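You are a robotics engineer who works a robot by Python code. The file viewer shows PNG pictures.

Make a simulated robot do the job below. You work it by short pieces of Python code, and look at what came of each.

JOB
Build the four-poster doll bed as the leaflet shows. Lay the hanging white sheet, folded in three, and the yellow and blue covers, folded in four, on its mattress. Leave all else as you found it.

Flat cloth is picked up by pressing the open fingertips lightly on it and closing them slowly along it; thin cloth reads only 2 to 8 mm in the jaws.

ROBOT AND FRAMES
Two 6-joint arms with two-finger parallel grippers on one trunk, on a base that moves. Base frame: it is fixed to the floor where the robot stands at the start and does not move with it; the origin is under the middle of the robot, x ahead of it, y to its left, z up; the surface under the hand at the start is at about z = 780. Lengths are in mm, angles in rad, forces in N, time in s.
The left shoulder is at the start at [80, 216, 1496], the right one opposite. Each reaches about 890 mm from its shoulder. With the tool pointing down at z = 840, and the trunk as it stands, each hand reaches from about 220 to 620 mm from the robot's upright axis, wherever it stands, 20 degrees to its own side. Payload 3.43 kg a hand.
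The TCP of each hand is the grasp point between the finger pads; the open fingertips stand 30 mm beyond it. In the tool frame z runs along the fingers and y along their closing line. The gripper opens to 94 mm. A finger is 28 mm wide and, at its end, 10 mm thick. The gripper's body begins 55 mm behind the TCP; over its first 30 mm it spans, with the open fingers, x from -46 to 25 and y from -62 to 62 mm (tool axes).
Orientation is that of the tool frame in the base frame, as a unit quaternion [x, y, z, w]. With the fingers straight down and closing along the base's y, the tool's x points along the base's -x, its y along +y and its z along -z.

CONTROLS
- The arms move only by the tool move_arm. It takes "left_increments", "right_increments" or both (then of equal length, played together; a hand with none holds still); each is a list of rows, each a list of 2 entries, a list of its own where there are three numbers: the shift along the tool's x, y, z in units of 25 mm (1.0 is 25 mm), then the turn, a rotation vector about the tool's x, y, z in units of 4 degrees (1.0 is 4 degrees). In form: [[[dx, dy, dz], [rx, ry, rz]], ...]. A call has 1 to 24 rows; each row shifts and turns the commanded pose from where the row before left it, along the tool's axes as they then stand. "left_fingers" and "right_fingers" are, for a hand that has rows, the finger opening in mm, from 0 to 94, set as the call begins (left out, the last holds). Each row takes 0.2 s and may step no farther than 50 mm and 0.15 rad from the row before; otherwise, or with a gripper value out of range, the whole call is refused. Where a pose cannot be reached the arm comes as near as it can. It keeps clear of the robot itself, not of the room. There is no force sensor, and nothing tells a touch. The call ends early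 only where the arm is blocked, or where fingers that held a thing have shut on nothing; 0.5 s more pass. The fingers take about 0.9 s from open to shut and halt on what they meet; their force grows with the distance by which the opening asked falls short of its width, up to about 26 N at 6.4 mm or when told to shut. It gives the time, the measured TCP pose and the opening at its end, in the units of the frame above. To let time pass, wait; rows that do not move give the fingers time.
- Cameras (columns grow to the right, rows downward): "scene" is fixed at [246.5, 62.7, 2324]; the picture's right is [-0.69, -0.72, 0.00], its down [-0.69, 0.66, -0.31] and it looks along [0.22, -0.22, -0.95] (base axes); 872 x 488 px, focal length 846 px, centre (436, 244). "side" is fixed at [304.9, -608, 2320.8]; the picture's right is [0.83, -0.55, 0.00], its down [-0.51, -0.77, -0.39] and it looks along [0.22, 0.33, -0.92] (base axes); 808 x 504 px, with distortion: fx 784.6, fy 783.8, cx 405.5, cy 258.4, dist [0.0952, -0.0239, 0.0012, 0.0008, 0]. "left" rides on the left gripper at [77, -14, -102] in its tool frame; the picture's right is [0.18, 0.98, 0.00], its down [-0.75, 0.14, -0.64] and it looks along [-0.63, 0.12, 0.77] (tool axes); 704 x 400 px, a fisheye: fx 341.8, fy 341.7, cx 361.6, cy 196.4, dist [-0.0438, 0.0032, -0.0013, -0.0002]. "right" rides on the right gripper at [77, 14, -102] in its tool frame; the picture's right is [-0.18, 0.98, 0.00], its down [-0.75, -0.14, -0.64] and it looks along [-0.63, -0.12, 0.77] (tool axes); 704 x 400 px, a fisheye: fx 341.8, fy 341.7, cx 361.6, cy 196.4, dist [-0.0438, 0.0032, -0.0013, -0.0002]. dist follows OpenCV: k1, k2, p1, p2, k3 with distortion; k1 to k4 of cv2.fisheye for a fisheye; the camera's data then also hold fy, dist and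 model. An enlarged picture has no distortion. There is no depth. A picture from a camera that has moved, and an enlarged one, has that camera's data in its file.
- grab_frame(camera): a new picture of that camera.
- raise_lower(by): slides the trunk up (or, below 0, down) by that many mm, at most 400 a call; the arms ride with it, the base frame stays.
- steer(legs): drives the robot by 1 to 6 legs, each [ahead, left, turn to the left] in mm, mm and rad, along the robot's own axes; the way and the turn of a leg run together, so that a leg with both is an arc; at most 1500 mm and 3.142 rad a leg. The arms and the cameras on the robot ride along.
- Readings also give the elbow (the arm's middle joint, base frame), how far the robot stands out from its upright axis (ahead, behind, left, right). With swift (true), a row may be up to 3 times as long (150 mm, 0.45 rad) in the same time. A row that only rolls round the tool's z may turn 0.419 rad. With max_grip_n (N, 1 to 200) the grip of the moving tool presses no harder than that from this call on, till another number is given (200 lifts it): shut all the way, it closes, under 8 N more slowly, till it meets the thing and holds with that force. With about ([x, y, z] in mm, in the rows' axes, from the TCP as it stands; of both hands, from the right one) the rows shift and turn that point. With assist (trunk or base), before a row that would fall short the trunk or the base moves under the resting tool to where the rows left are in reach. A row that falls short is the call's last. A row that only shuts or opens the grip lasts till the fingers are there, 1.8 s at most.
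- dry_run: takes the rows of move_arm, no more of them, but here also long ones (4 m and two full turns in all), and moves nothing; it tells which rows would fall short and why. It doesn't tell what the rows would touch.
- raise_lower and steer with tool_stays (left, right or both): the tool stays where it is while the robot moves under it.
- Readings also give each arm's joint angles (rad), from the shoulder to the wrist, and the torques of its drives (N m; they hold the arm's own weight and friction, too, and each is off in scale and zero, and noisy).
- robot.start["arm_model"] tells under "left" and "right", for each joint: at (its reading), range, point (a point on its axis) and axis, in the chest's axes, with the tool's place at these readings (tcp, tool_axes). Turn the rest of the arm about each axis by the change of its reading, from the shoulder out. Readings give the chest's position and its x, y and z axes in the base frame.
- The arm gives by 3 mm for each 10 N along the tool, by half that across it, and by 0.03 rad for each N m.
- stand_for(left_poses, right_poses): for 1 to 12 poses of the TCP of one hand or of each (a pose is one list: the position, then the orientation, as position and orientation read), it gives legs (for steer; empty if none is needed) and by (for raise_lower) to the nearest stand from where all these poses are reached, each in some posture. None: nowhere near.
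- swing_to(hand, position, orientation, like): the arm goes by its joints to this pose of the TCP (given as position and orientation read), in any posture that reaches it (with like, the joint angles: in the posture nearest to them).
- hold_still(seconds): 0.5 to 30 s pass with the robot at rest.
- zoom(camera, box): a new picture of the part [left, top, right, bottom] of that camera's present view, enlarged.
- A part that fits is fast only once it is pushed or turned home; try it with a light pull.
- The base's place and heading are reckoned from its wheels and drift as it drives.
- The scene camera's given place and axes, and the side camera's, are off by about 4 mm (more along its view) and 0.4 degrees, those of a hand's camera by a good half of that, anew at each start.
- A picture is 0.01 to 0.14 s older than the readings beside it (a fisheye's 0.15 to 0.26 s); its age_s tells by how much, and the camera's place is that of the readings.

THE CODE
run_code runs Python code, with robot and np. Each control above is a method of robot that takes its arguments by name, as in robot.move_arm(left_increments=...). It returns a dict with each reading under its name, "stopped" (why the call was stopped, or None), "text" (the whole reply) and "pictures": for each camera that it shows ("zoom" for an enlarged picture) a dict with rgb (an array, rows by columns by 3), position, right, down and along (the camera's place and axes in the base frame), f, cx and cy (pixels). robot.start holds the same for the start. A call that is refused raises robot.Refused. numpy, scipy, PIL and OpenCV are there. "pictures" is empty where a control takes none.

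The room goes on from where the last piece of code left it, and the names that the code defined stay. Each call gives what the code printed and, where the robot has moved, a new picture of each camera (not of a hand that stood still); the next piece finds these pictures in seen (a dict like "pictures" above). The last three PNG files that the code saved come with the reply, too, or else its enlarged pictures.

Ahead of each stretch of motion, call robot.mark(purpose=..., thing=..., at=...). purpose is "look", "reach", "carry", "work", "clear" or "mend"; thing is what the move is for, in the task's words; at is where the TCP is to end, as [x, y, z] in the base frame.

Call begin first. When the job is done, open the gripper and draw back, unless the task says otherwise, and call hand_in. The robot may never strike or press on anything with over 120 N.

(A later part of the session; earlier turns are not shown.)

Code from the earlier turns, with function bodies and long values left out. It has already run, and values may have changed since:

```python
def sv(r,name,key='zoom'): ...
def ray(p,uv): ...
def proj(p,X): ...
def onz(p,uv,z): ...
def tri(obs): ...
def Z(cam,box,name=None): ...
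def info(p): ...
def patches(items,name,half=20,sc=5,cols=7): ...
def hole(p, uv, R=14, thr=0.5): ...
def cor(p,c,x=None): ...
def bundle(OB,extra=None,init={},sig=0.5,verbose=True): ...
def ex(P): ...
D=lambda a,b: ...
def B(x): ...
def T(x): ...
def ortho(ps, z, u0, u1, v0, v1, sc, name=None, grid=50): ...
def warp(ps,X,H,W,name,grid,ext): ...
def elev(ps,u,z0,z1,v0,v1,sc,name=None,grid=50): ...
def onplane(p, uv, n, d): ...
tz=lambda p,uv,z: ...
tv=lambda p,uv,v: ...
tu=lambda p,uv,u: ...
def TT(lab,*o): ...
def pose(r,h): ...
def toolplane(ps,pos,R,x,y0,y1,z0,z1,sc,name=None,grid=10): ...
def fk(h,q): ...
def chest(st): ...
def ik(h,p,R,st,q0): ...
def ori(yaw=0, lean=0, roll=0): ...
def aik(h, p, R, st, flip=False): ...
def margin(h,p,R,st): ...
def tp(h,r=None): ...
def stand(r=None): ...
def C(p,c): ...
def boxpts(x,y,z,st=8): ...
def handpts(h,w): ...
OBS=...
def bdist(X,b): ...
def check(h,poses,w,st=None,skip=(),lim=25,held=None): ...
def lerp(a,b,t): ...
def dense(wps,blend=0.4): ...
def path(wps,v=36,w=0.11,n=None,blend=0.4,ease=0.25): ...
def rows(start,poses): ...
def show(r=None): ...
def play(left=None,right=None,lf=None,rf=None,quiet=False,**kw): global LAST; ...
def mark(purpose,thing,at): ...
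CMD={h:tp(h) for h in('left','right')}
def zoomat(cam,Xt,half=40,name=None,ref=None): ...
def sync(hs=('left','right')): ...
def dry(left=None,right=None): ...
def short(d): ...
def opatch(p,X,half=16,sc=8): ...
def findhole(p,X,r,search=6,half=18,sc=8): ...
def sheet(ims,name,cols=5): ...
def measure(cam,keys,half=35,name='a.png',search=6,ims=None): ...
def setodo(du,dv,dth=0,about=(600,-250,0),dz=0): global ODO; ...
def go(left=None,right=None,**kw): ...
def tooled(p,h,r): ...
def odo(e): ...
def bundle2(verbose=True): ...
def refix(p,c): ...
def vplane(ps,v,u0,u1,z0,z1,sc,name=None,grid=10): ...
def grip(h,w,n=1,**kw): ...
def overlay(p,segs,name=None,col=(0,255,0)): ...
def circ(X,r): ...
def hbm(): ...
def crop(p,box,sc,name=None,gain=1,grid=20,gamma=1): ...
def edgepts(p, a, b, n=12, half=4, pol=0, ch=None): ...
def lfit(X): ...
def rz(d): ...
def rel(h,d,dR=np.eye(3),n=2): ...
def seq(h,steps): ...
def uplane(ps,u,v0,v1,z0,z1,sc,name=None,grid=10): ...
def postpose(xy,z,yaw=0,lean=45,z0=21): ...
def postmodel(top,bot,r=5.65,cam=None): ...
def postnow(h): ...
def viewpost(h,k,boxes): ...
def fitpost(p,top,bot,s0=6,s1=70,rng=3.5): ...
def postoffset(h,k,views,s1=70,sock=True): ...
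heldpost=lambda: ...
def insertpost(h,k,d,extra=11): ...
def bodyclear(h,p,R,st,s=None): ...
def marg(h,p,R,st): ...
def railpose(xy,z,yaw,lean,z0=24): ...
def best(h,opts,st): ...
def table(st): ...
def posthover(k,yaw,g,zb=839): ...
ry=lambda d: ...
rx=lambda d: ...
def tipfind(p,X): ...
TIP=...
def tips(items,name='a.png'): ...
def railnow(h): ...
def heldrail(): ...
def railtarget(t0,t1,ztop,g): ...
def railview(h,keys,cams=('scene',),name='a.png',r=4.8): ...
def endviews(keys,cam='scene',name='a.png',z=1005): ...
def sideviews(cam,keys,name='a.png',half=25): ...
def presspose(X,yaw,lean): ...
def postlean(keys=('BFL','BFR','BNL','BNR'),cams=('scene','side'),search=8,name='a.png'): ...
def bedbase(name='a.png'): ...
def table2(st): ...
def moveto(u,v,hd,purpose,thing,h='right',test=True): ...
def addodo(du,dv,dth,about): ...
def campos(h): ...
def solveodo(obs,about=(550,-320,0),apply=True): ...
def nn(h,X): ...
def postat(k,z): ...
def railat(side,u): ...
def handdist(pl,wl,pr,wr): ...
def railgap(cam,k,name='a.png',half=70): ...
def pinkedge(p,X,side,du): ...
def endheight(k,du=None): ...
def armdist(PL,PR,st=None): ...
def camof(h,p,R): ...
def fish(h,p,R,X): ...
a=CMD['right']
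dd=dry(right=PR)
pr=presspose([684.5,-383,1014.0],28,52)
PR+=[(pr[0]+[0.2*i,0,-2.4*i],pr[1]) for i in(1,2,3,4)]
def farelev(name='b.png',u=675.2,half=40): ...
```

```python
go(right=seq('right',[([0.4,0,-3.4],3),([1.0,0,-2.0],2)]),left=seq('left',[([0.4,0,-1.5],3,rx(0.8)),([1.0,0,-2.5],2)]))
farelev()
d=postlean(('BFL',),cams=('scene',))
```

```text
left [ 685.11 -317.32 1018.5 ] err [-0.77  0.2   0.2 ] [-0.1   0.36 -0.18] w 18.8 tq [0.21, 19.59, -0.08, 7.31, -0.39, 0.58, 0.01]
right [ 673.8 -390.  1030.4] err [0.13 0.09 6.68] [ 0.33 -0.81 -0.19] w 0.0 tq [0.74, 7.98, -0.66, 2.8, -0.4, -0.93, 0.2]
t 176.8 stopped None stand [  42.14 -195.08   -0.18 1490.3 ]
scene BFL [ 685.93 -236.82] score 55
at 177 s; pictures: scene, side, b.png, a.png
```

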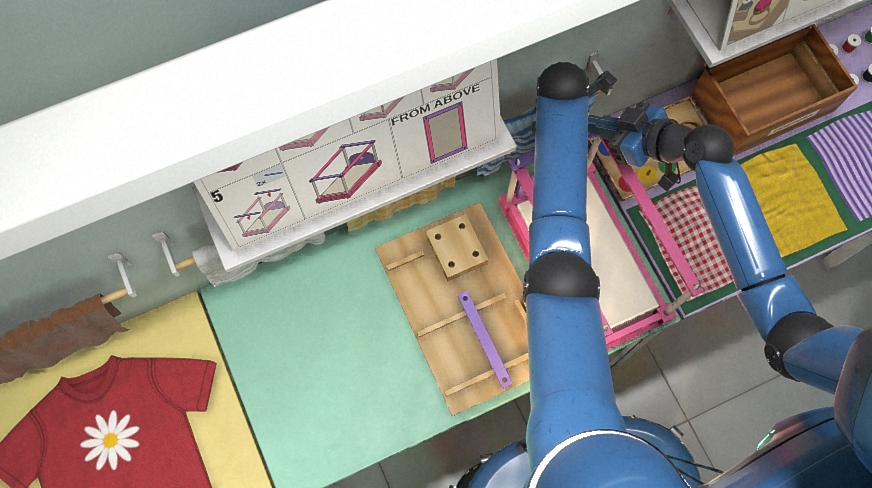

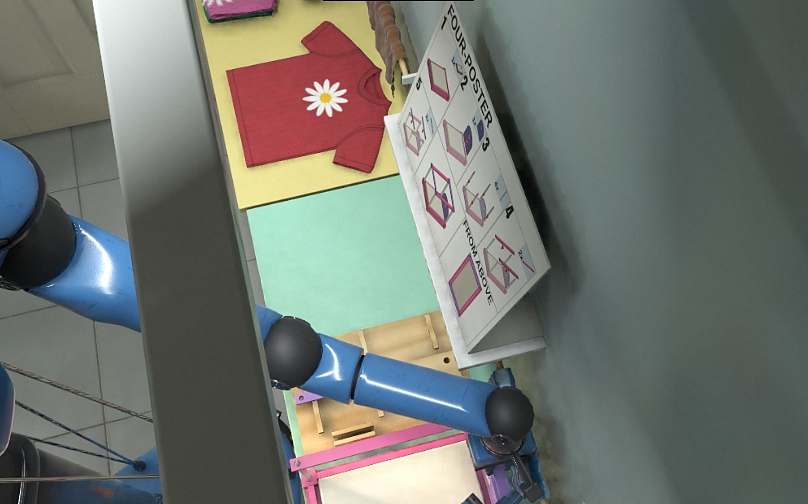

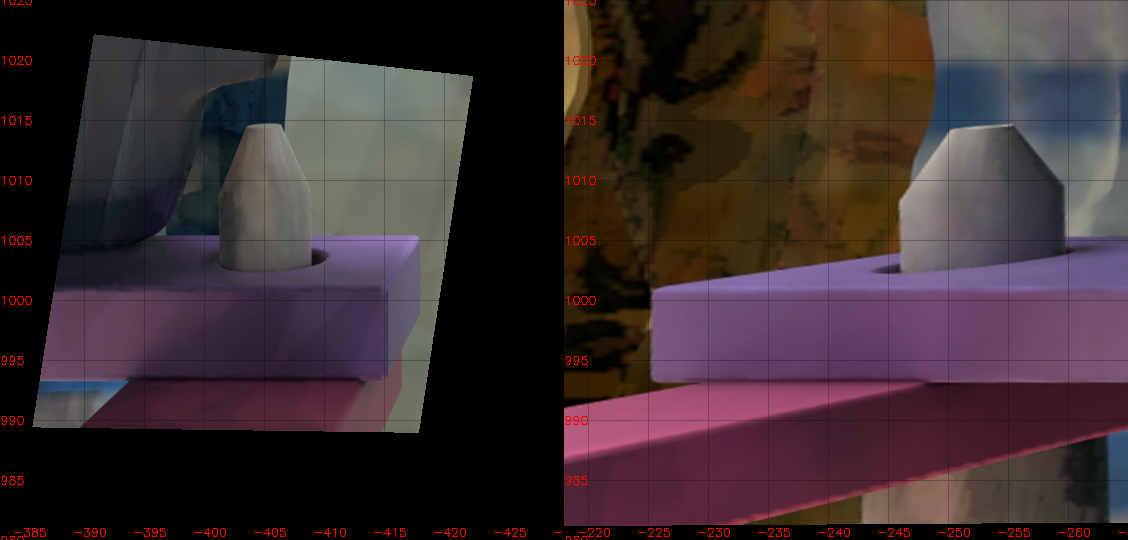

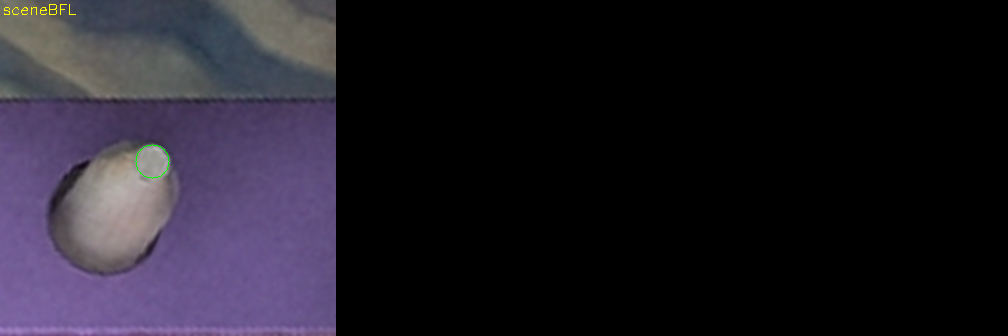

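```python
p=C(zoomat('scene',[470,-90,795],70),'scene')
ortho([p],795,360,590,-200,30,4,'a.png',20);
```

```text
at 177 s; pictures: a.png
```

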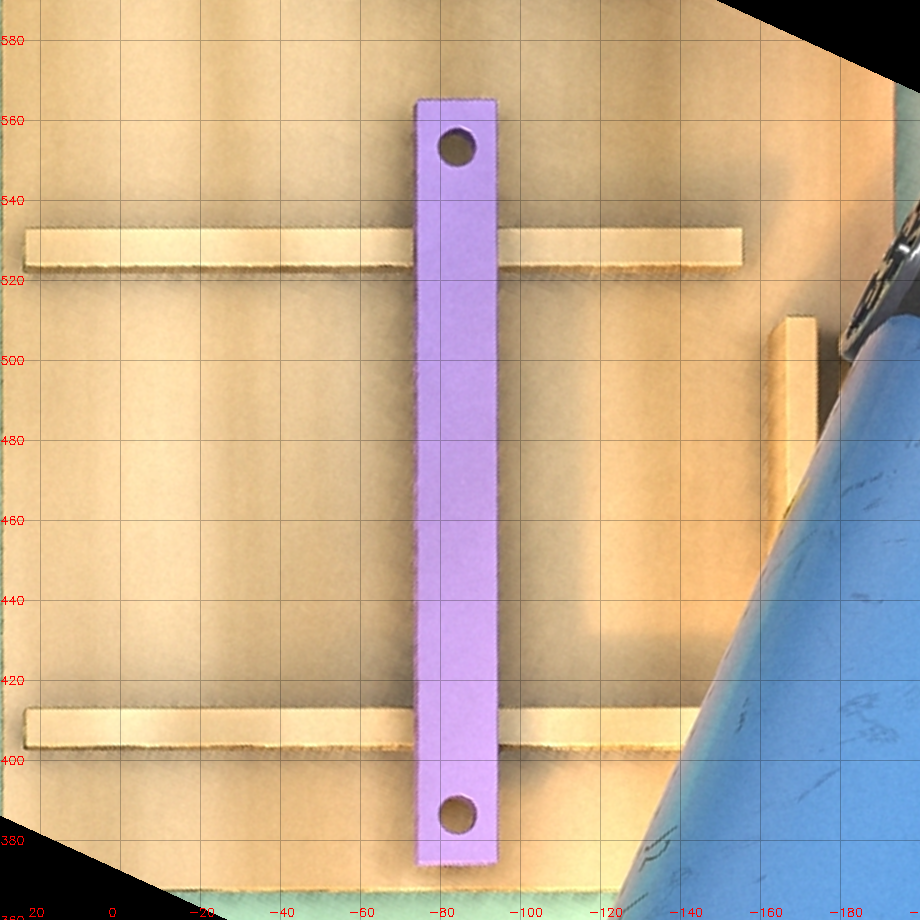

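```python
mark('clear','short purple rail',CMD['left'][0]+[-2,0,24])
go(right=seq('right',[([-1.5,0,7],2),([-4,-2,8],1),([-14,-7,10],2)]),left=seq('left',[([-1.4,0,1],2),([0,0,0],1),([-2,0,22],2)]),lf=27)
farelev(half=30)
d=postlean(('BFL','BNL','BNR'),cams=('scene',))
```

```text
left [ 682.59 -317.68 1041.3 ] err [ 0.11 -0.16 -0.  ] [-0.1   0.36 -0.18] w 27.0 tq [-0.88, 20.16, -0.26, 8.22, 0.1, 0.2, 0.02]
right [ 653.83 -398.62 1048.3 ] err [-0.34  0.47 -0.42] [0.12 0.06 0.01] w 0.0 tq [0.84, 15.1, -0.74, 9.15, 0.93, 0.73, 0.19]
t 178.9 stopped None stand [  44.74 -195.54   -0.18 1490.2 ]
scene BFL [ 686.43 -236.9 ] score 46
scene BNL [ 371.23 -237.17] score 69
scene BNR [ 369.82 -405.12] score 92
at 179 s; pictures: scene, right, left, side, b.png, a.png
```

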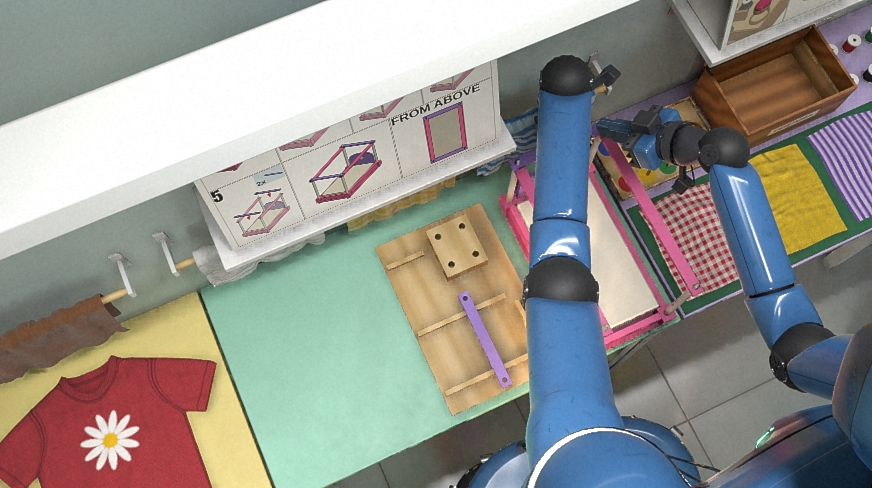

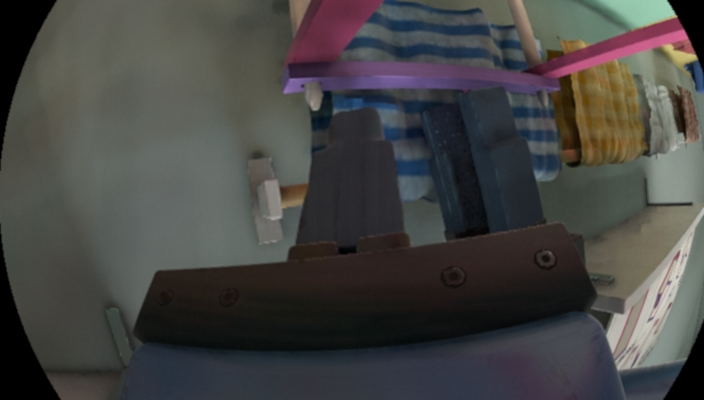

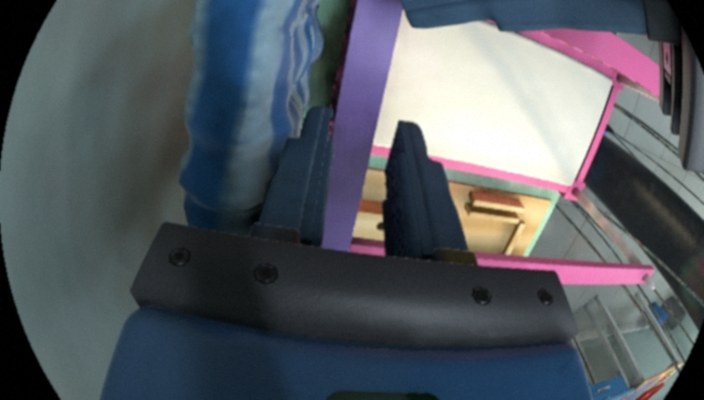

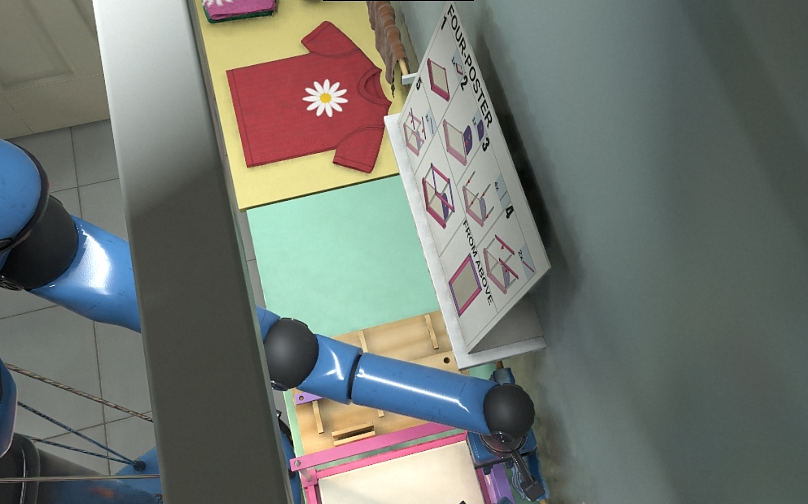

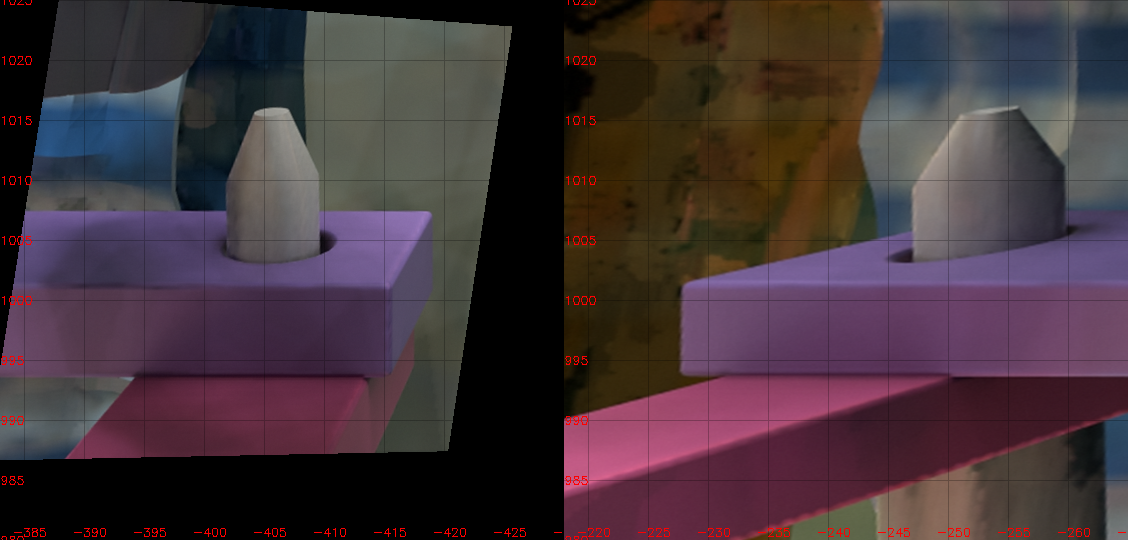

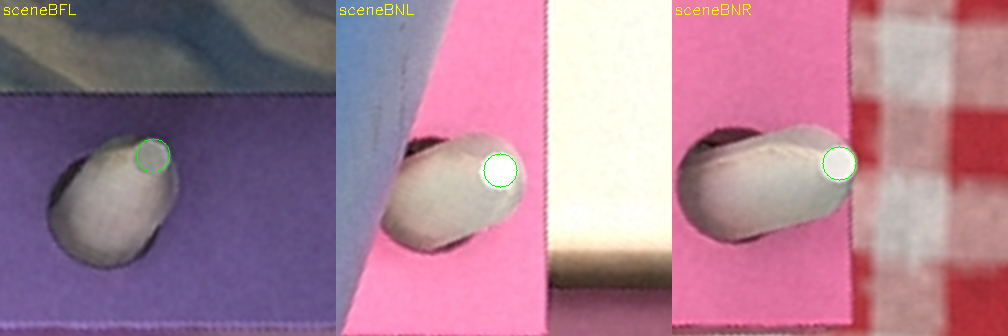

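```python
TIP['BNL']=np.array([371.25,-237.2,1013.4]);TIP['BNR']=np.array([369.8,-405.1,1013.4]);TIP['BFL']=np.array([686.4,-236.9,1013.4]);TIP['BFR']=np.array([686.0,-402.2,1013.4])
OBS['purF']=((675,697),(-416,-224),(993,1002));OBS['strip1']=((403,413),(-156,24),(785,795));OBS['strip2']=((523,533),(-156,24),(785,795));OBS['hbh']=((430,511),(-192,-164),(785,803))
st=stand()
for lean in(20,26,32):
    pA=railpose([431,-83.9],798.7,0,lean,25)
    print('pick',lean,round(marg('left',*pA,st),2),end=' ');check('left',[pA],32,skip=('table','purA'))
    pN=railpose([370.8,-283.5],997.7,-90,lean,25);pH=(pN[0]+[0,0,30],pN[1])
    print('place',round(marg('left',*pN,st),2),round(marg('left',*pH,st),2),end=' ');check('left',[pN,pH],27)
pN=railpose([370.8,-283.5],997.7,-90,26,25)
for yaw,lean in((0,20),(0,10),(30,20),(50,25),(60,35)):
    pr=presspose([370,-382,1001.7],yaw,lean);ph=(pr[0]+[0,-45,35],pr[1])
    print(yaw,lean,round(marg('right',*pr,st),2),round(marg('right',*ph,st),2),armdist([pN,(pN[0]+[0,0,30],pN[1])],[pr,ph]),fish('right',*ph,[TIP['BNR'],TIP['BNL']]).tolist(),fish('right',*pr,[TIP['BNR']-[0,0,10],TIP['BNL']-[0,0,10]]).tolist(),end=' ');check('right',[pr],0)
```

```text
pick 20 0.22 left rows 1 joint margin 0.57 {'finger/board': (4.6, 0), 'finger/strip1': (5.4, 0)}
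place 0.17 0.17 left rows 2 joint margin 0.20 {'finger/pBNL': (18.1, 0), 'finger/railL': (19.8, 0)}
pick 26 0.23 left rows 1 joint margin 0.45 {'finger/board': (3.5, 0), 'finger/strip1': (5.6, 0)}
place 0.19 0.19 left rows 2 joint margin 0.29 {'finger/pBNL': (15.0, 0), 'finger/railL': (18.9, 0)}
pick 32 0.22 left rows 1 joint margin 0.34 {'finger/board': (2.6, 0), 'finger/strip1': (4.4, 0)}
place 0.21 0.21 left rows 2 joint margin 0.37 {'finger/pBNL': (12.3, 0), 'finger/railL': (17.2, 0)}
0 20 0.23 0.16 [53, 98] [[399.0, 73.0], [656.0, 66.0]] [[304.0, 127.0], [631.0, 95.0]] right rows 1 joint margin 0.25 {'finger/pBNR': (7.3, 0), 'finger/railR': (7.6, 0)}
0 10 0.15 0.03 [54, 98] [[400.0, 80.0], [654.0, 72.0]] [[304.0, 127.0], [631.0, 94.0]] right rows 1 joint margin 0.15 {'finger/pBNR': (7.3, 0), 'finger/railR': (7.5, 0)}
30 20 0.22 0.17 [59, 103] [[396.0, 91.0], [586.0, 156.0]] [[304.0, 108.0], [566.0, 173.0]] right rows 1 joint margin 0.27 {'finger/pBNR': (6.8, 0), 'finger/railR': (7.8, 0)}
50 25 0.19 0.11 [61, 105] [[387.0, 96.0], [522.0, 182.0]] [[312.0, 98.0], [508.0, 196.0]] right rows 1 joint margin 0.29 {'finger/pBNR': (7.0, 0), 'finger/railR': (8.6, 0)}
60 35 0.12 0.08 [64, 109] [[379.0, 90.0], [484.0, 164.0]] [[319.0, 100.0], [473.0, 181.0]] right rows 1 joint margin 0.28 {'finger/pBNR': (4.7, 0), 'finger/railR': (9.5, 0)}
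at 179 s; pictures: none, as the robot has not moved
```

```python
sync()
a=CMD['right'];b=CMD['left']
prN=presspose([370,-382,1001.7],30,22);wR=(prN[0]+[0,-50,38],prN[1])
PR=path([a,(np.array([590,-440,1062.]),ori(28,46)),wR],v=30,n=20)
pA=railpose([430,-84.3],798.7,0,26,25);hA=(pA[0]+[0,0,30],pA[1])
PL=path([b,(b[0]+[-45,0,25],ori(84,-8)),(np.array([540,-235,1070.]),ry(-16)@ori(48,-6)),(np.array([480,-110,1020.]),ori(12,14)),(pA[0]+[8,0,110],ori(0,24)),hA],v=40)
check('right',PR,0);check('left',PL,32);print(len(PL),armdist(PL,PR));dd=dry(PL,PR);print(short(dd))
```

```text
right rows 20 joint margin 0.17 {'finger/pBFR': (12.9, 0), 'finger/cloths': (20.9, 0), 'finger/purF': (19.7, 0)}
left rows 23 joint margin 0.12 {'finger/rod': (15.5, 0), 'finger/cloths': (-1.8, 0), 'finger/purF': (12.8, 0), 'finger/purA': (15.2, 22), 'finger/strip1': (24.7, 22)}
23 [36, 40, 47, 52, 53, 61, 69, 74, 83, 97, 114, 133, 155, 178, 202, 227, 248, 256, 263, 268, 272, 274, 276]
every row is in reach
at 179 s; pictures: scene, side
```

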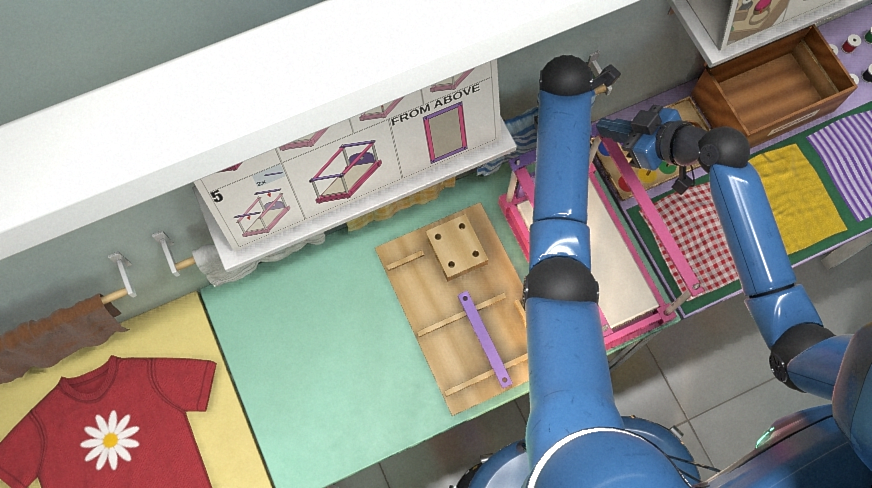

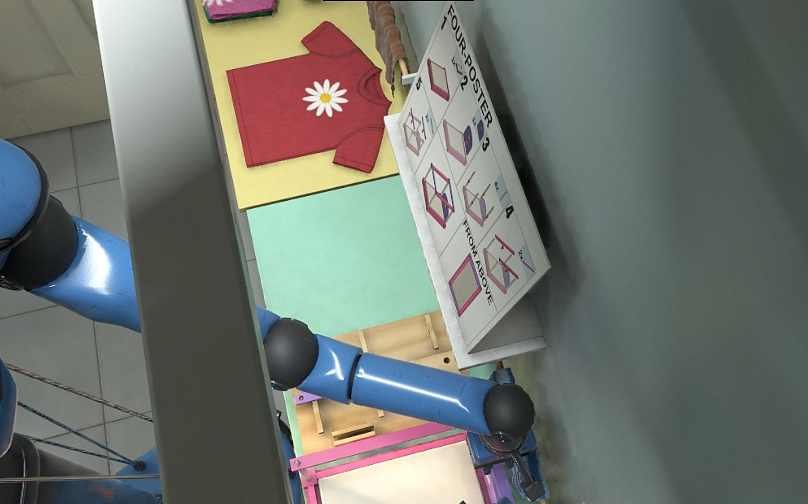

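```python
mark('reach','short purple rail',hA[0])
go(PL,PR,lf=32)
o=measure('left',['uAn'],name='b.png')
d=postlean(cams=('scene',))
sideviews('right',['BNR','BNL'],'c.png',22)
```

```text
left [418.68 -84.79 850.2 ] err [-0.36 -0.49 -0.97] [ 0.23 -0.12  0.06] w 31.9 tq [-0.69, -0.21, -0.27, 8.67, -0.26, 0.53, -0.04]
right [ 372.28 -432.11 1072.7 ] err [ 1.07 -0.8   0.41] [-0.13 -0.07  0.36] w 0.0 tq [0.77, 3.3, -0.66, 8.15, 0.57, 0.29, 0.21]
t 183.9 stopped None stand [  44.71 -195.45   -0.18 1490.2 ]
left uAn [384.11 -84.28] d [-1.38 -1.04] score 77
scene BFL [ 686.32 -236.73] score 77
scene BFR [ 685.67 -401.45] score 77
scene BNL [ 371.25 -237.28] score 54
scene BNR [ 369.8 -405.1] score 72
BNR depression 50.6
BNL depression 29.1
at 184 s; pictures: scene, right, left, side, b.png, a.png, c.png
```

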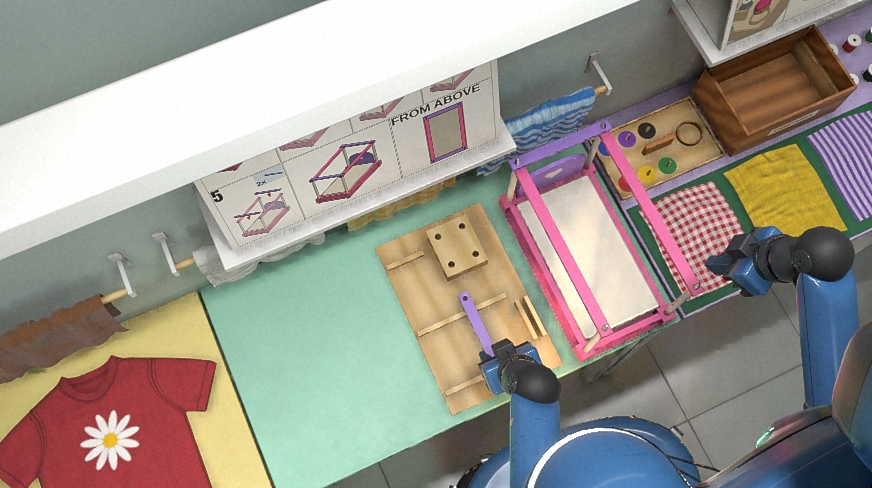

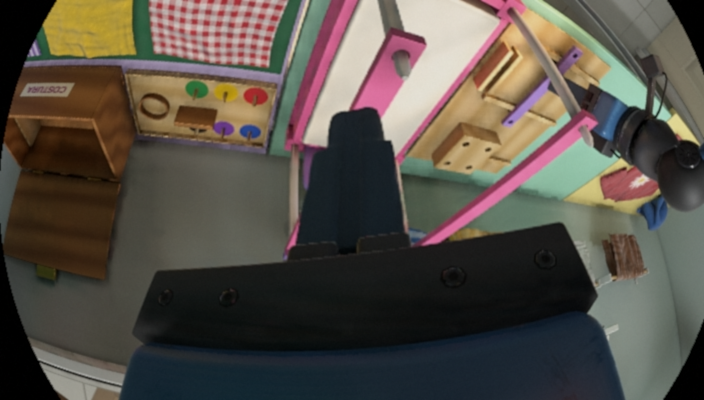

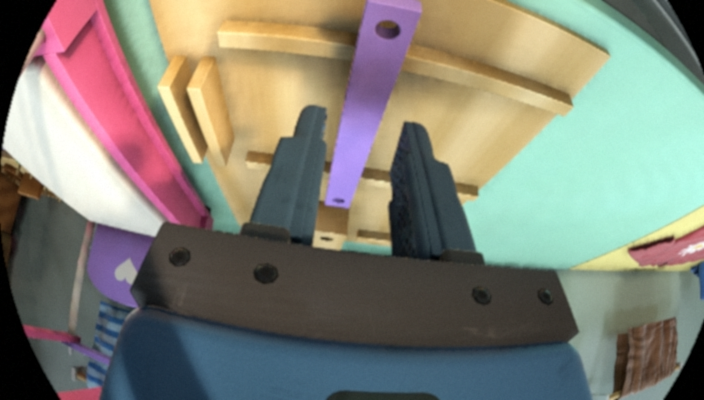

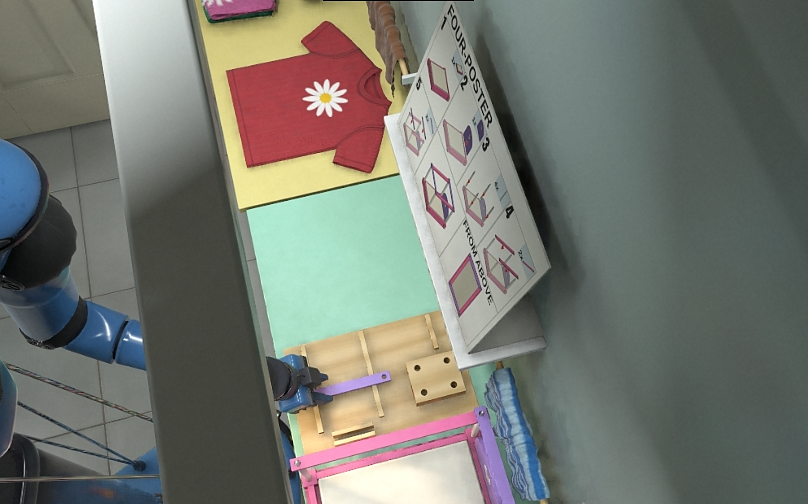

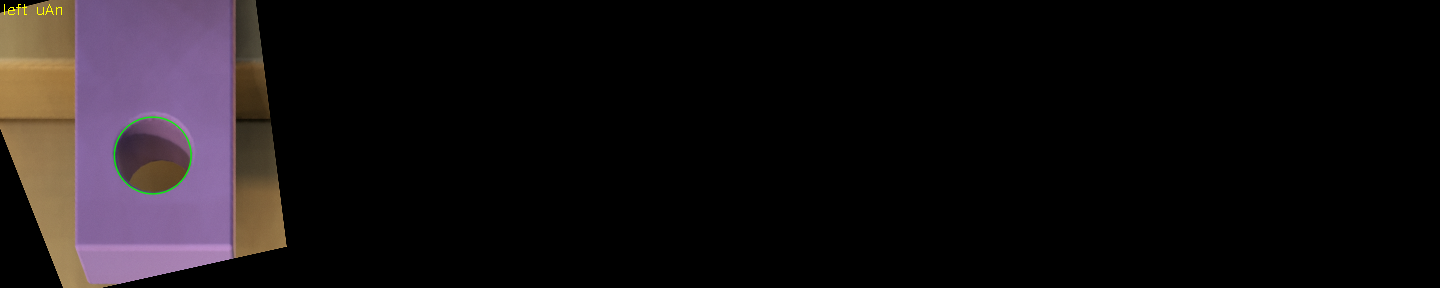

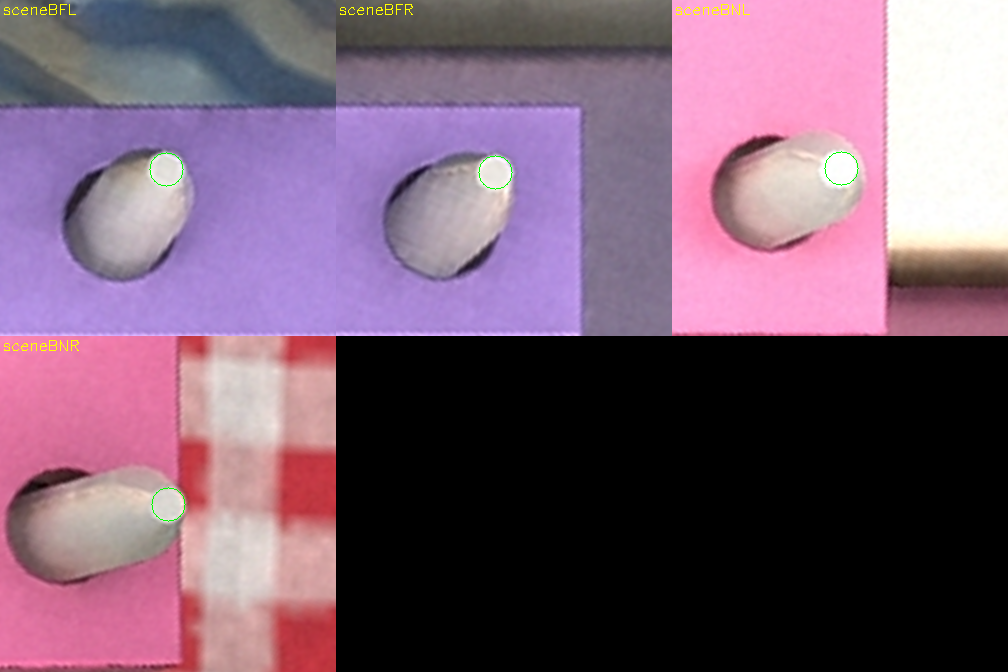

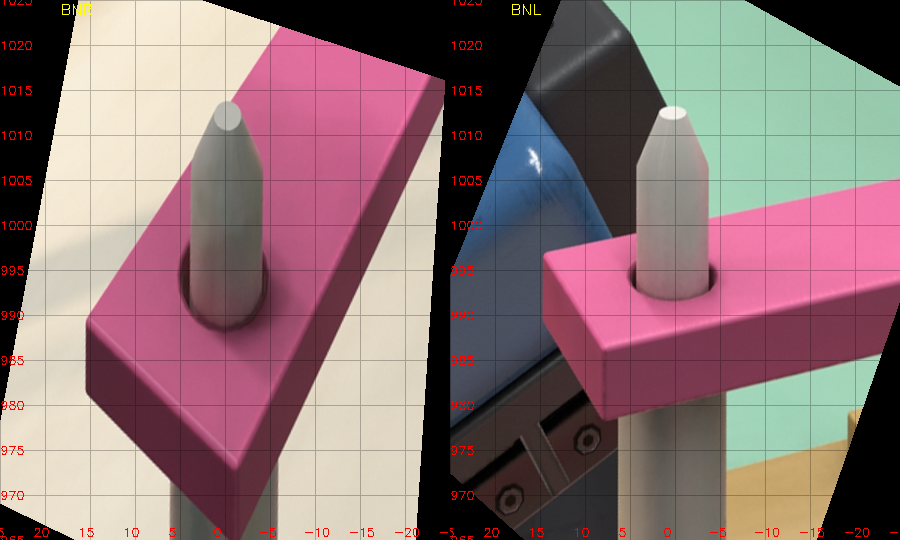

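```python
e=tp('left')[0]-CMD['left'][0]
pA=railpose([429.5,-83.7],798.9,0,26,25)
mark('reach','short purple rail',pA[0])
go(left=path([CMD['left'],(pA[0]-e,pA[1])],v=14),quiet=True)
grip('left',0)
o1=measure('scene',['uAf'],name='a.png')
o2=measure('left',['uAn','uAf'],name='b.png')
```

```text
left [419.39 -83.48 821.1 ] err [ 0.49 -0.27 -1.24] [ 0.23 -0.12  0.06] w 18.8 tq [-0.68, 0.48, -0.29, 8.0, -0.23, 0.57, 0.0]
right [ 372.15 -432.05 1072.7 ] err [ 0.94 -0.74  0.41] [-0.13 -0.07  0.36] w 0.0 tq [0.86, 2.81, -0.74, 8.14, 0.56, 0.25, 0.19]
t 185.6 stopped None stand [  44.58 -195.39   -0.18 1490.2 ]
scene uAf [551.36 -82.98] d [-0.12  0.21] score 146
left uAn [385.24 -83.29] d [-0.25 -0.05] score 49
left uAf [552.49 -83.83] d [ 1.02 -0.63] score 33
at 186 s; pictures: scene, left, side, a.png, b.png
```

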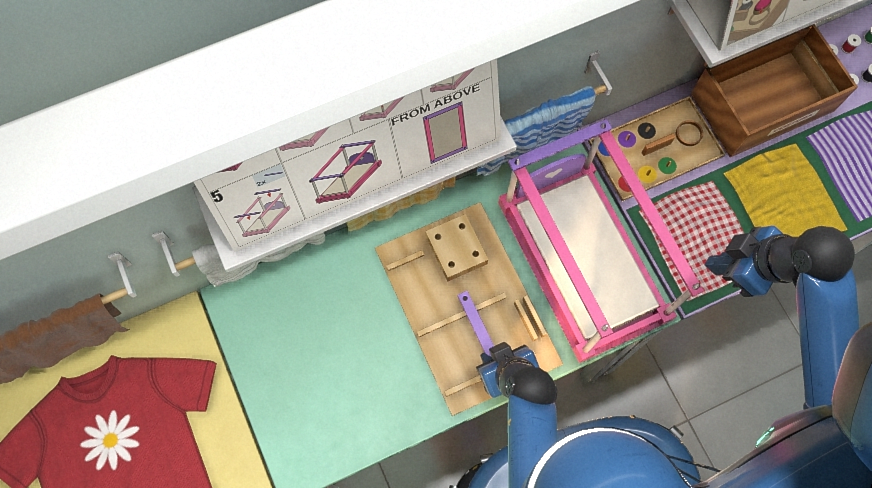

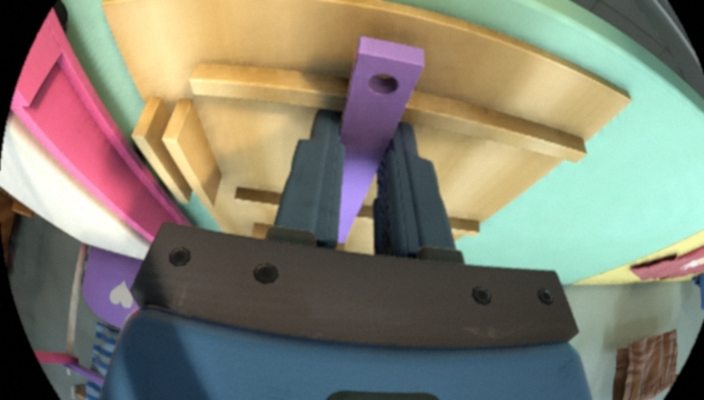

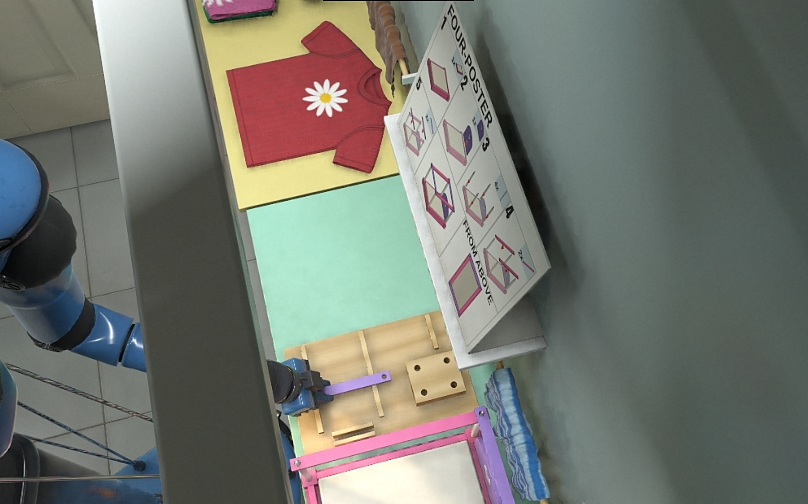

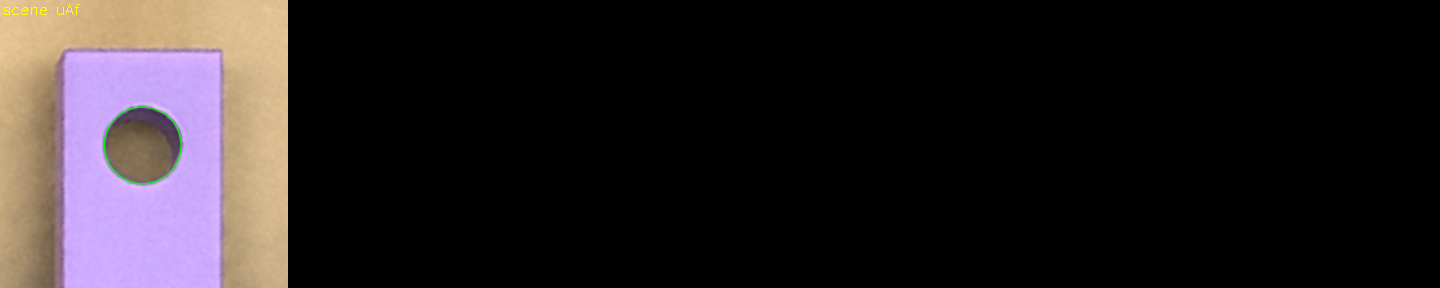

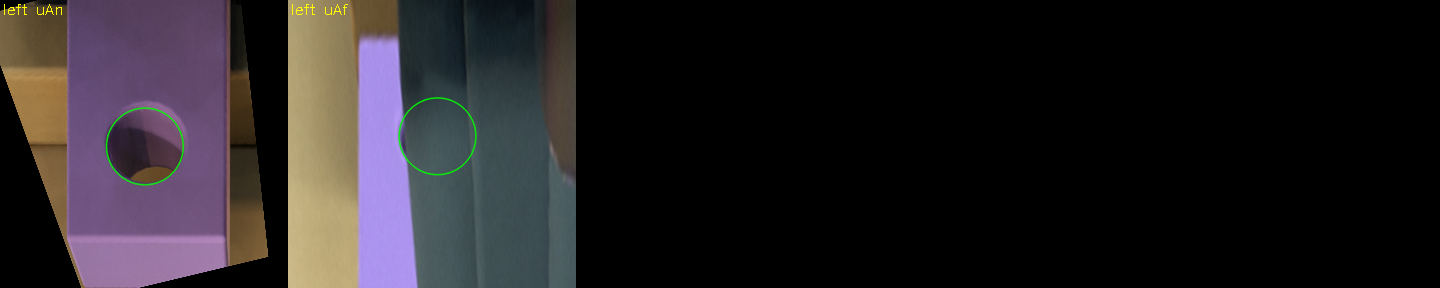

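```python
g=tp('left')
RAIL=[g[1].T@(np.array([385.4,-83.45,803.0])-g[0]),g[1].T@(np.array([551.4,-83.3,803.0])-g[0])];RUP=g[1].T@np.array([0,0,1.])
sync(('left',))
tN=railtarget(TIP['BNL'],TIP['BNR'],1026.5,g)
a=CMD['left']
del OBS['purA']
PL=path([a,(a[0]+[3,0,70],a[1]),(np.array([440,-85,1035.]),rz(-25)@a[1]),(np.array([425,-150,1062.]),rz(-68)@a[1]),(tN[0]+[25,22,12],rz(3)@tN[1]),tN],v=38)
check('left',PL,19,held=heldrail());print(len(PL),min(armdist(PL,[CMD['right']])));dd=dry(PL);print(short(dd))
hp=np.vstack(list(handpts('right',0).values()))@CMD['right'][1].T+CMD['right'][0]
from scipy.spatial import cKDTree
print(min(cKDTree(hp).query(heldrail()@R.T+p)[0].min() for p,R in PL))
```

```text
left rows 21 joint margin 0.23 {'finger/table': (18.9, 0), 'finger/board': (13.9, 0), 'held/board': (20.5, 0), 'finger/strip1': (9.2, 0), 'held/strip1': (10.5, 0), 'held/strip2': (10.5, 0), 'finger/pBNL': (11.2, 17), 'held/pBNL': (5.2, 20), 'held/pBNR': (5.4, 20), 'held/railR': (24.5, 20), 'held/railL': (24.5, 20)}
21 111
every row is in reach
15.87760336873431
at 186 s; pictures: scene, side
```

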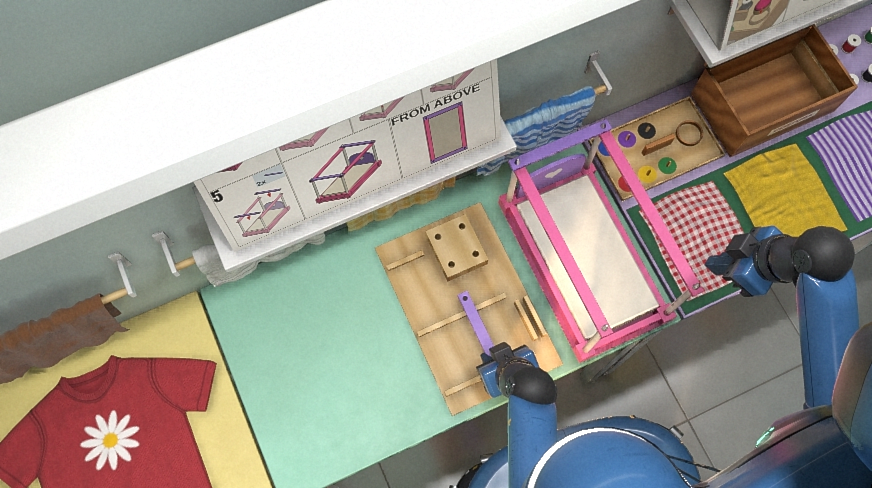

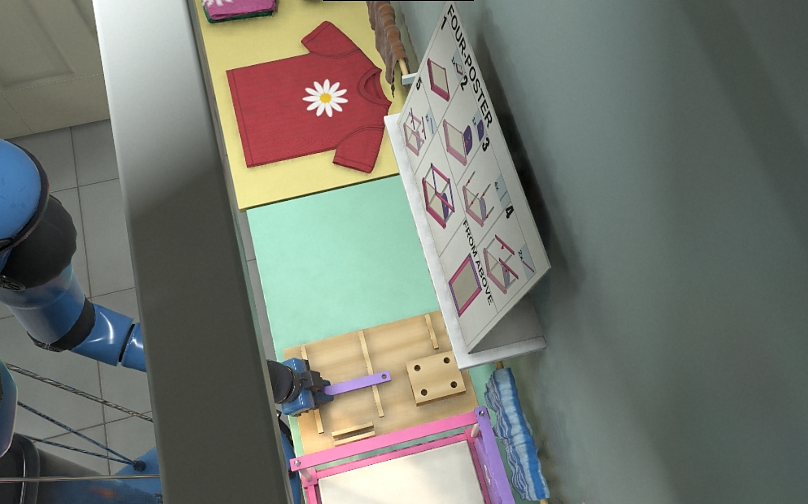

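```python
mark('carry','short purple rail',tN[0])
go(PL)
o=railview('left',['BNL','BNR'],cams=('scene','left','right','side'))
```

```text
left [ 370.41 -271.41 1045.  ] err [-0.47  0.73  0.4 ] [-0.25  0.15  0.25] w 18.8 tq [-0.29, 4.73, -0.2, 8.74, 0.41, 0.43, 0.01]
right [ 372.31 -432.2  1072.7 ] err [ 1.1  -0.9   0.41] [-0.13 -0.07  0.36] w 0.0 tq [0.81, 2.58, -0.74, 8.16, 0.6, 0.28, 0.18]
t 190.3 stopped None stand [  44.65 -195.57   -0.18 1490.2 ]
scene BNL model [ 370.57 -237.5  1026.75] seen [ 368.88 -234.53] score 1 to tip [ 2.37 -2.67]
left BNL model [ 370.57 -237.5  1026.75] seen [ 371.22 -238.47] score 20 to tip [0.03 1.27]
right BNL model [ 370.57 -237.5  1026.75] seen [ 363.5  -238.92] score 3 to tip [7.75 1.72]
side BNL model [ 370.57 -237.5  1026.75] seen [ 373.04 -233.92] score 7 to tip [-1.79 -3.28]
scene BNR model [ 369.87 -403.5  1027.47] seen [ 370.78 -401.87] score 94 to tip [-0.98 -3.23]
left BNR model [ 369.87 -403.5  1027.47] seen [ 369.37 -397.  ] score 30 to tip [ 0.43 -8.1 ]
right BNR model [ 369.87 -403.5  1027.47] seen [ 370.41 -402.05] score 92 to tip [-0.61 -3.05]
code26:13: RuntimeWarning: invalid value encountered in scalar divide
  di=0.5*(c[i-1,j]-c[i+1,j])/(c[i-1,j]-2*c[i,j]+c[i+1,j]);dj=0.5*(c[i,j-1]-c[i,j+1])/(c[i,j-1]-2*c[i,j]+c[i,j+1])
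Traceback (most recent call last):
  File "code142", line 4, in <module>
    o=railview('left',['BNL','BNR'],cams=('scene','left','right','side'))
  File "code77", line 8, in railview
    Y,s_,im=findhole(p,X,r,6);t=tz(p,proj(p,B(TIP[k])),X[2])[0]
            ~~~~~~~~^^^^^^^^^
  File "code26", line 15, in findhole
    im=np.ascontiguousarray(im);cv2.circle(im,(int((j+dj)*16),int((i+di)*16)),int(r*sc*16),(0,255,0),1,cv2.LINE_AA,4)
                                               ~~~^^^^^^^^^^^
ValueError: cannot convert float NaN to integer
at 190 s; pictures: scene, left, side, 938_zoom.png, 940_zoom.png, 942_zoom.png
```

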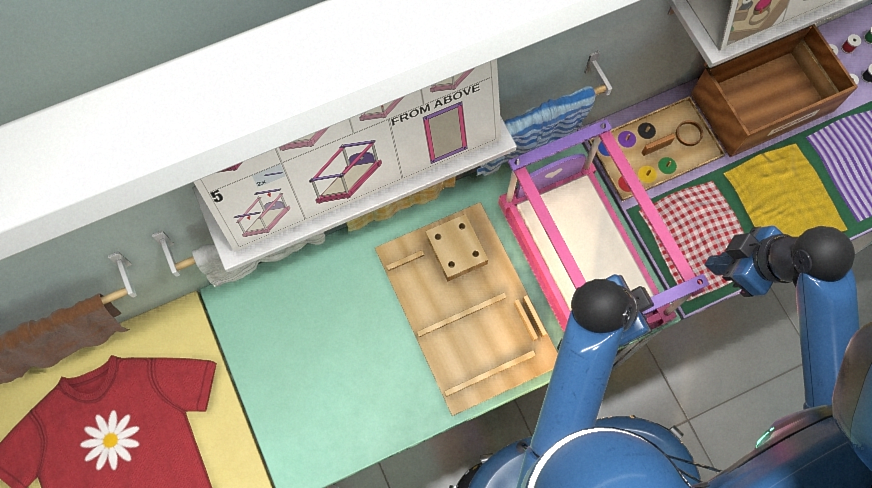

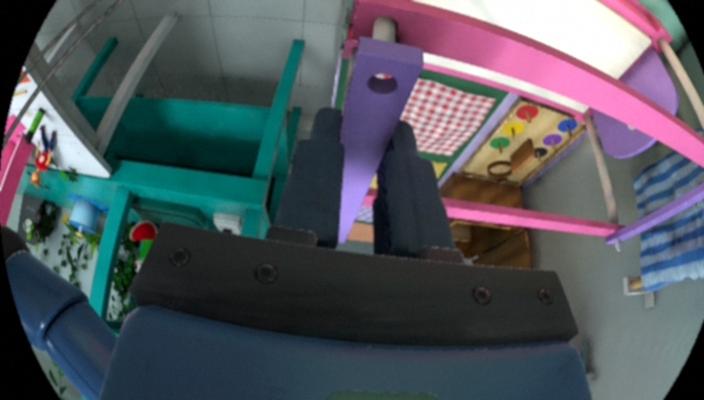

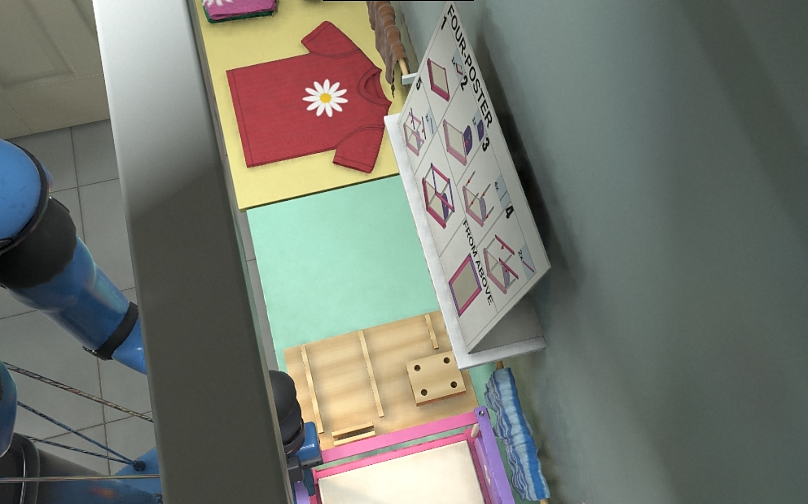

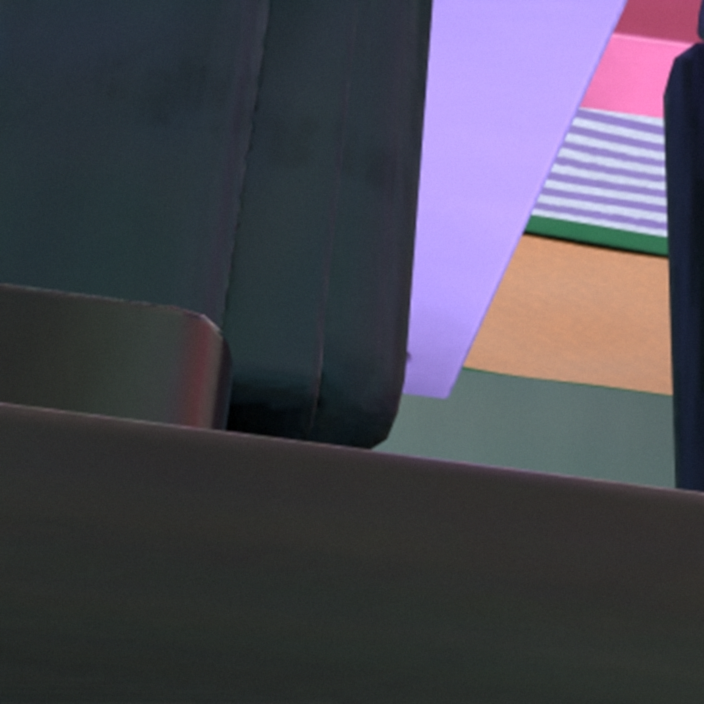

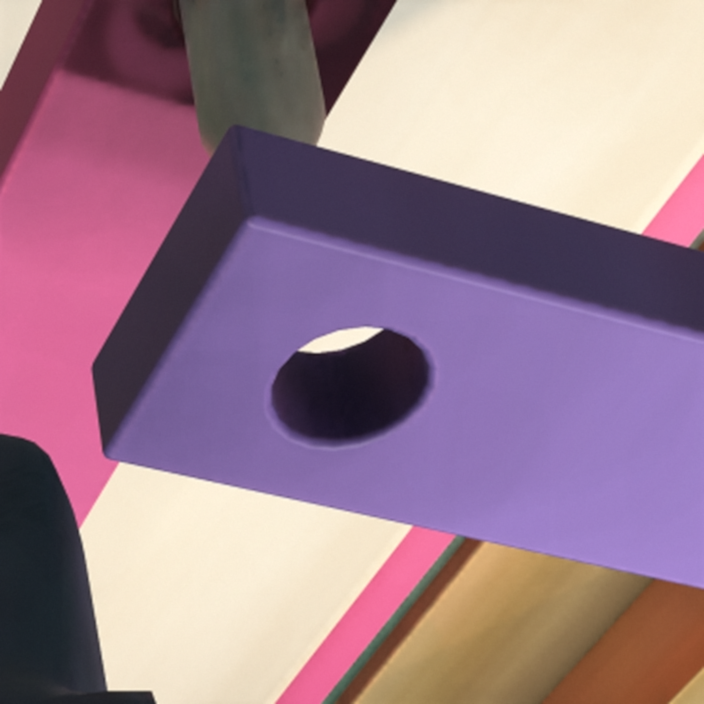

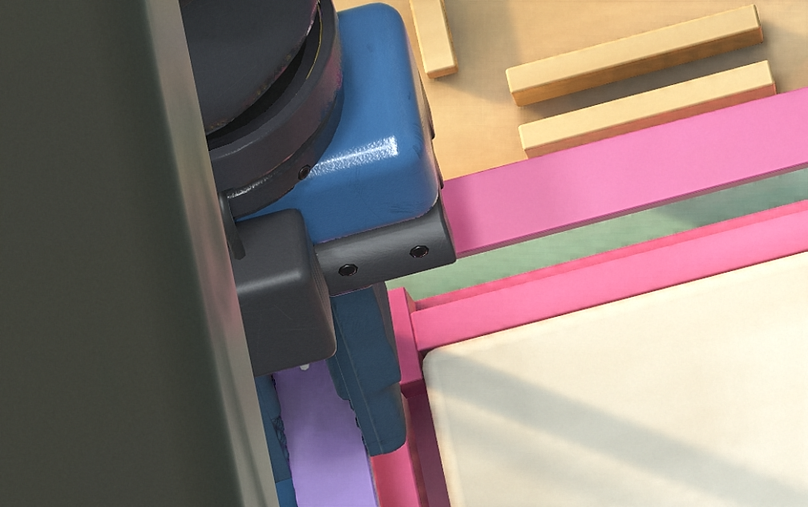

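```python
p=C(zoomat('left',[371,-237,1018],55),'left')
im=elev([p],0,0,1,0,1,1) if False else None
im1=vplane([p],-237.2,346,396,985,1045,10,None,5)
im2=vplane([p],-224.5,346,396,985,1045,10,None,5)
sheet([im1,im2],'a.png',2);print(T(p['position']))
```

```text
[ 357.98 -159.42 1101.97]
at 190 s; pictures: a.png
```

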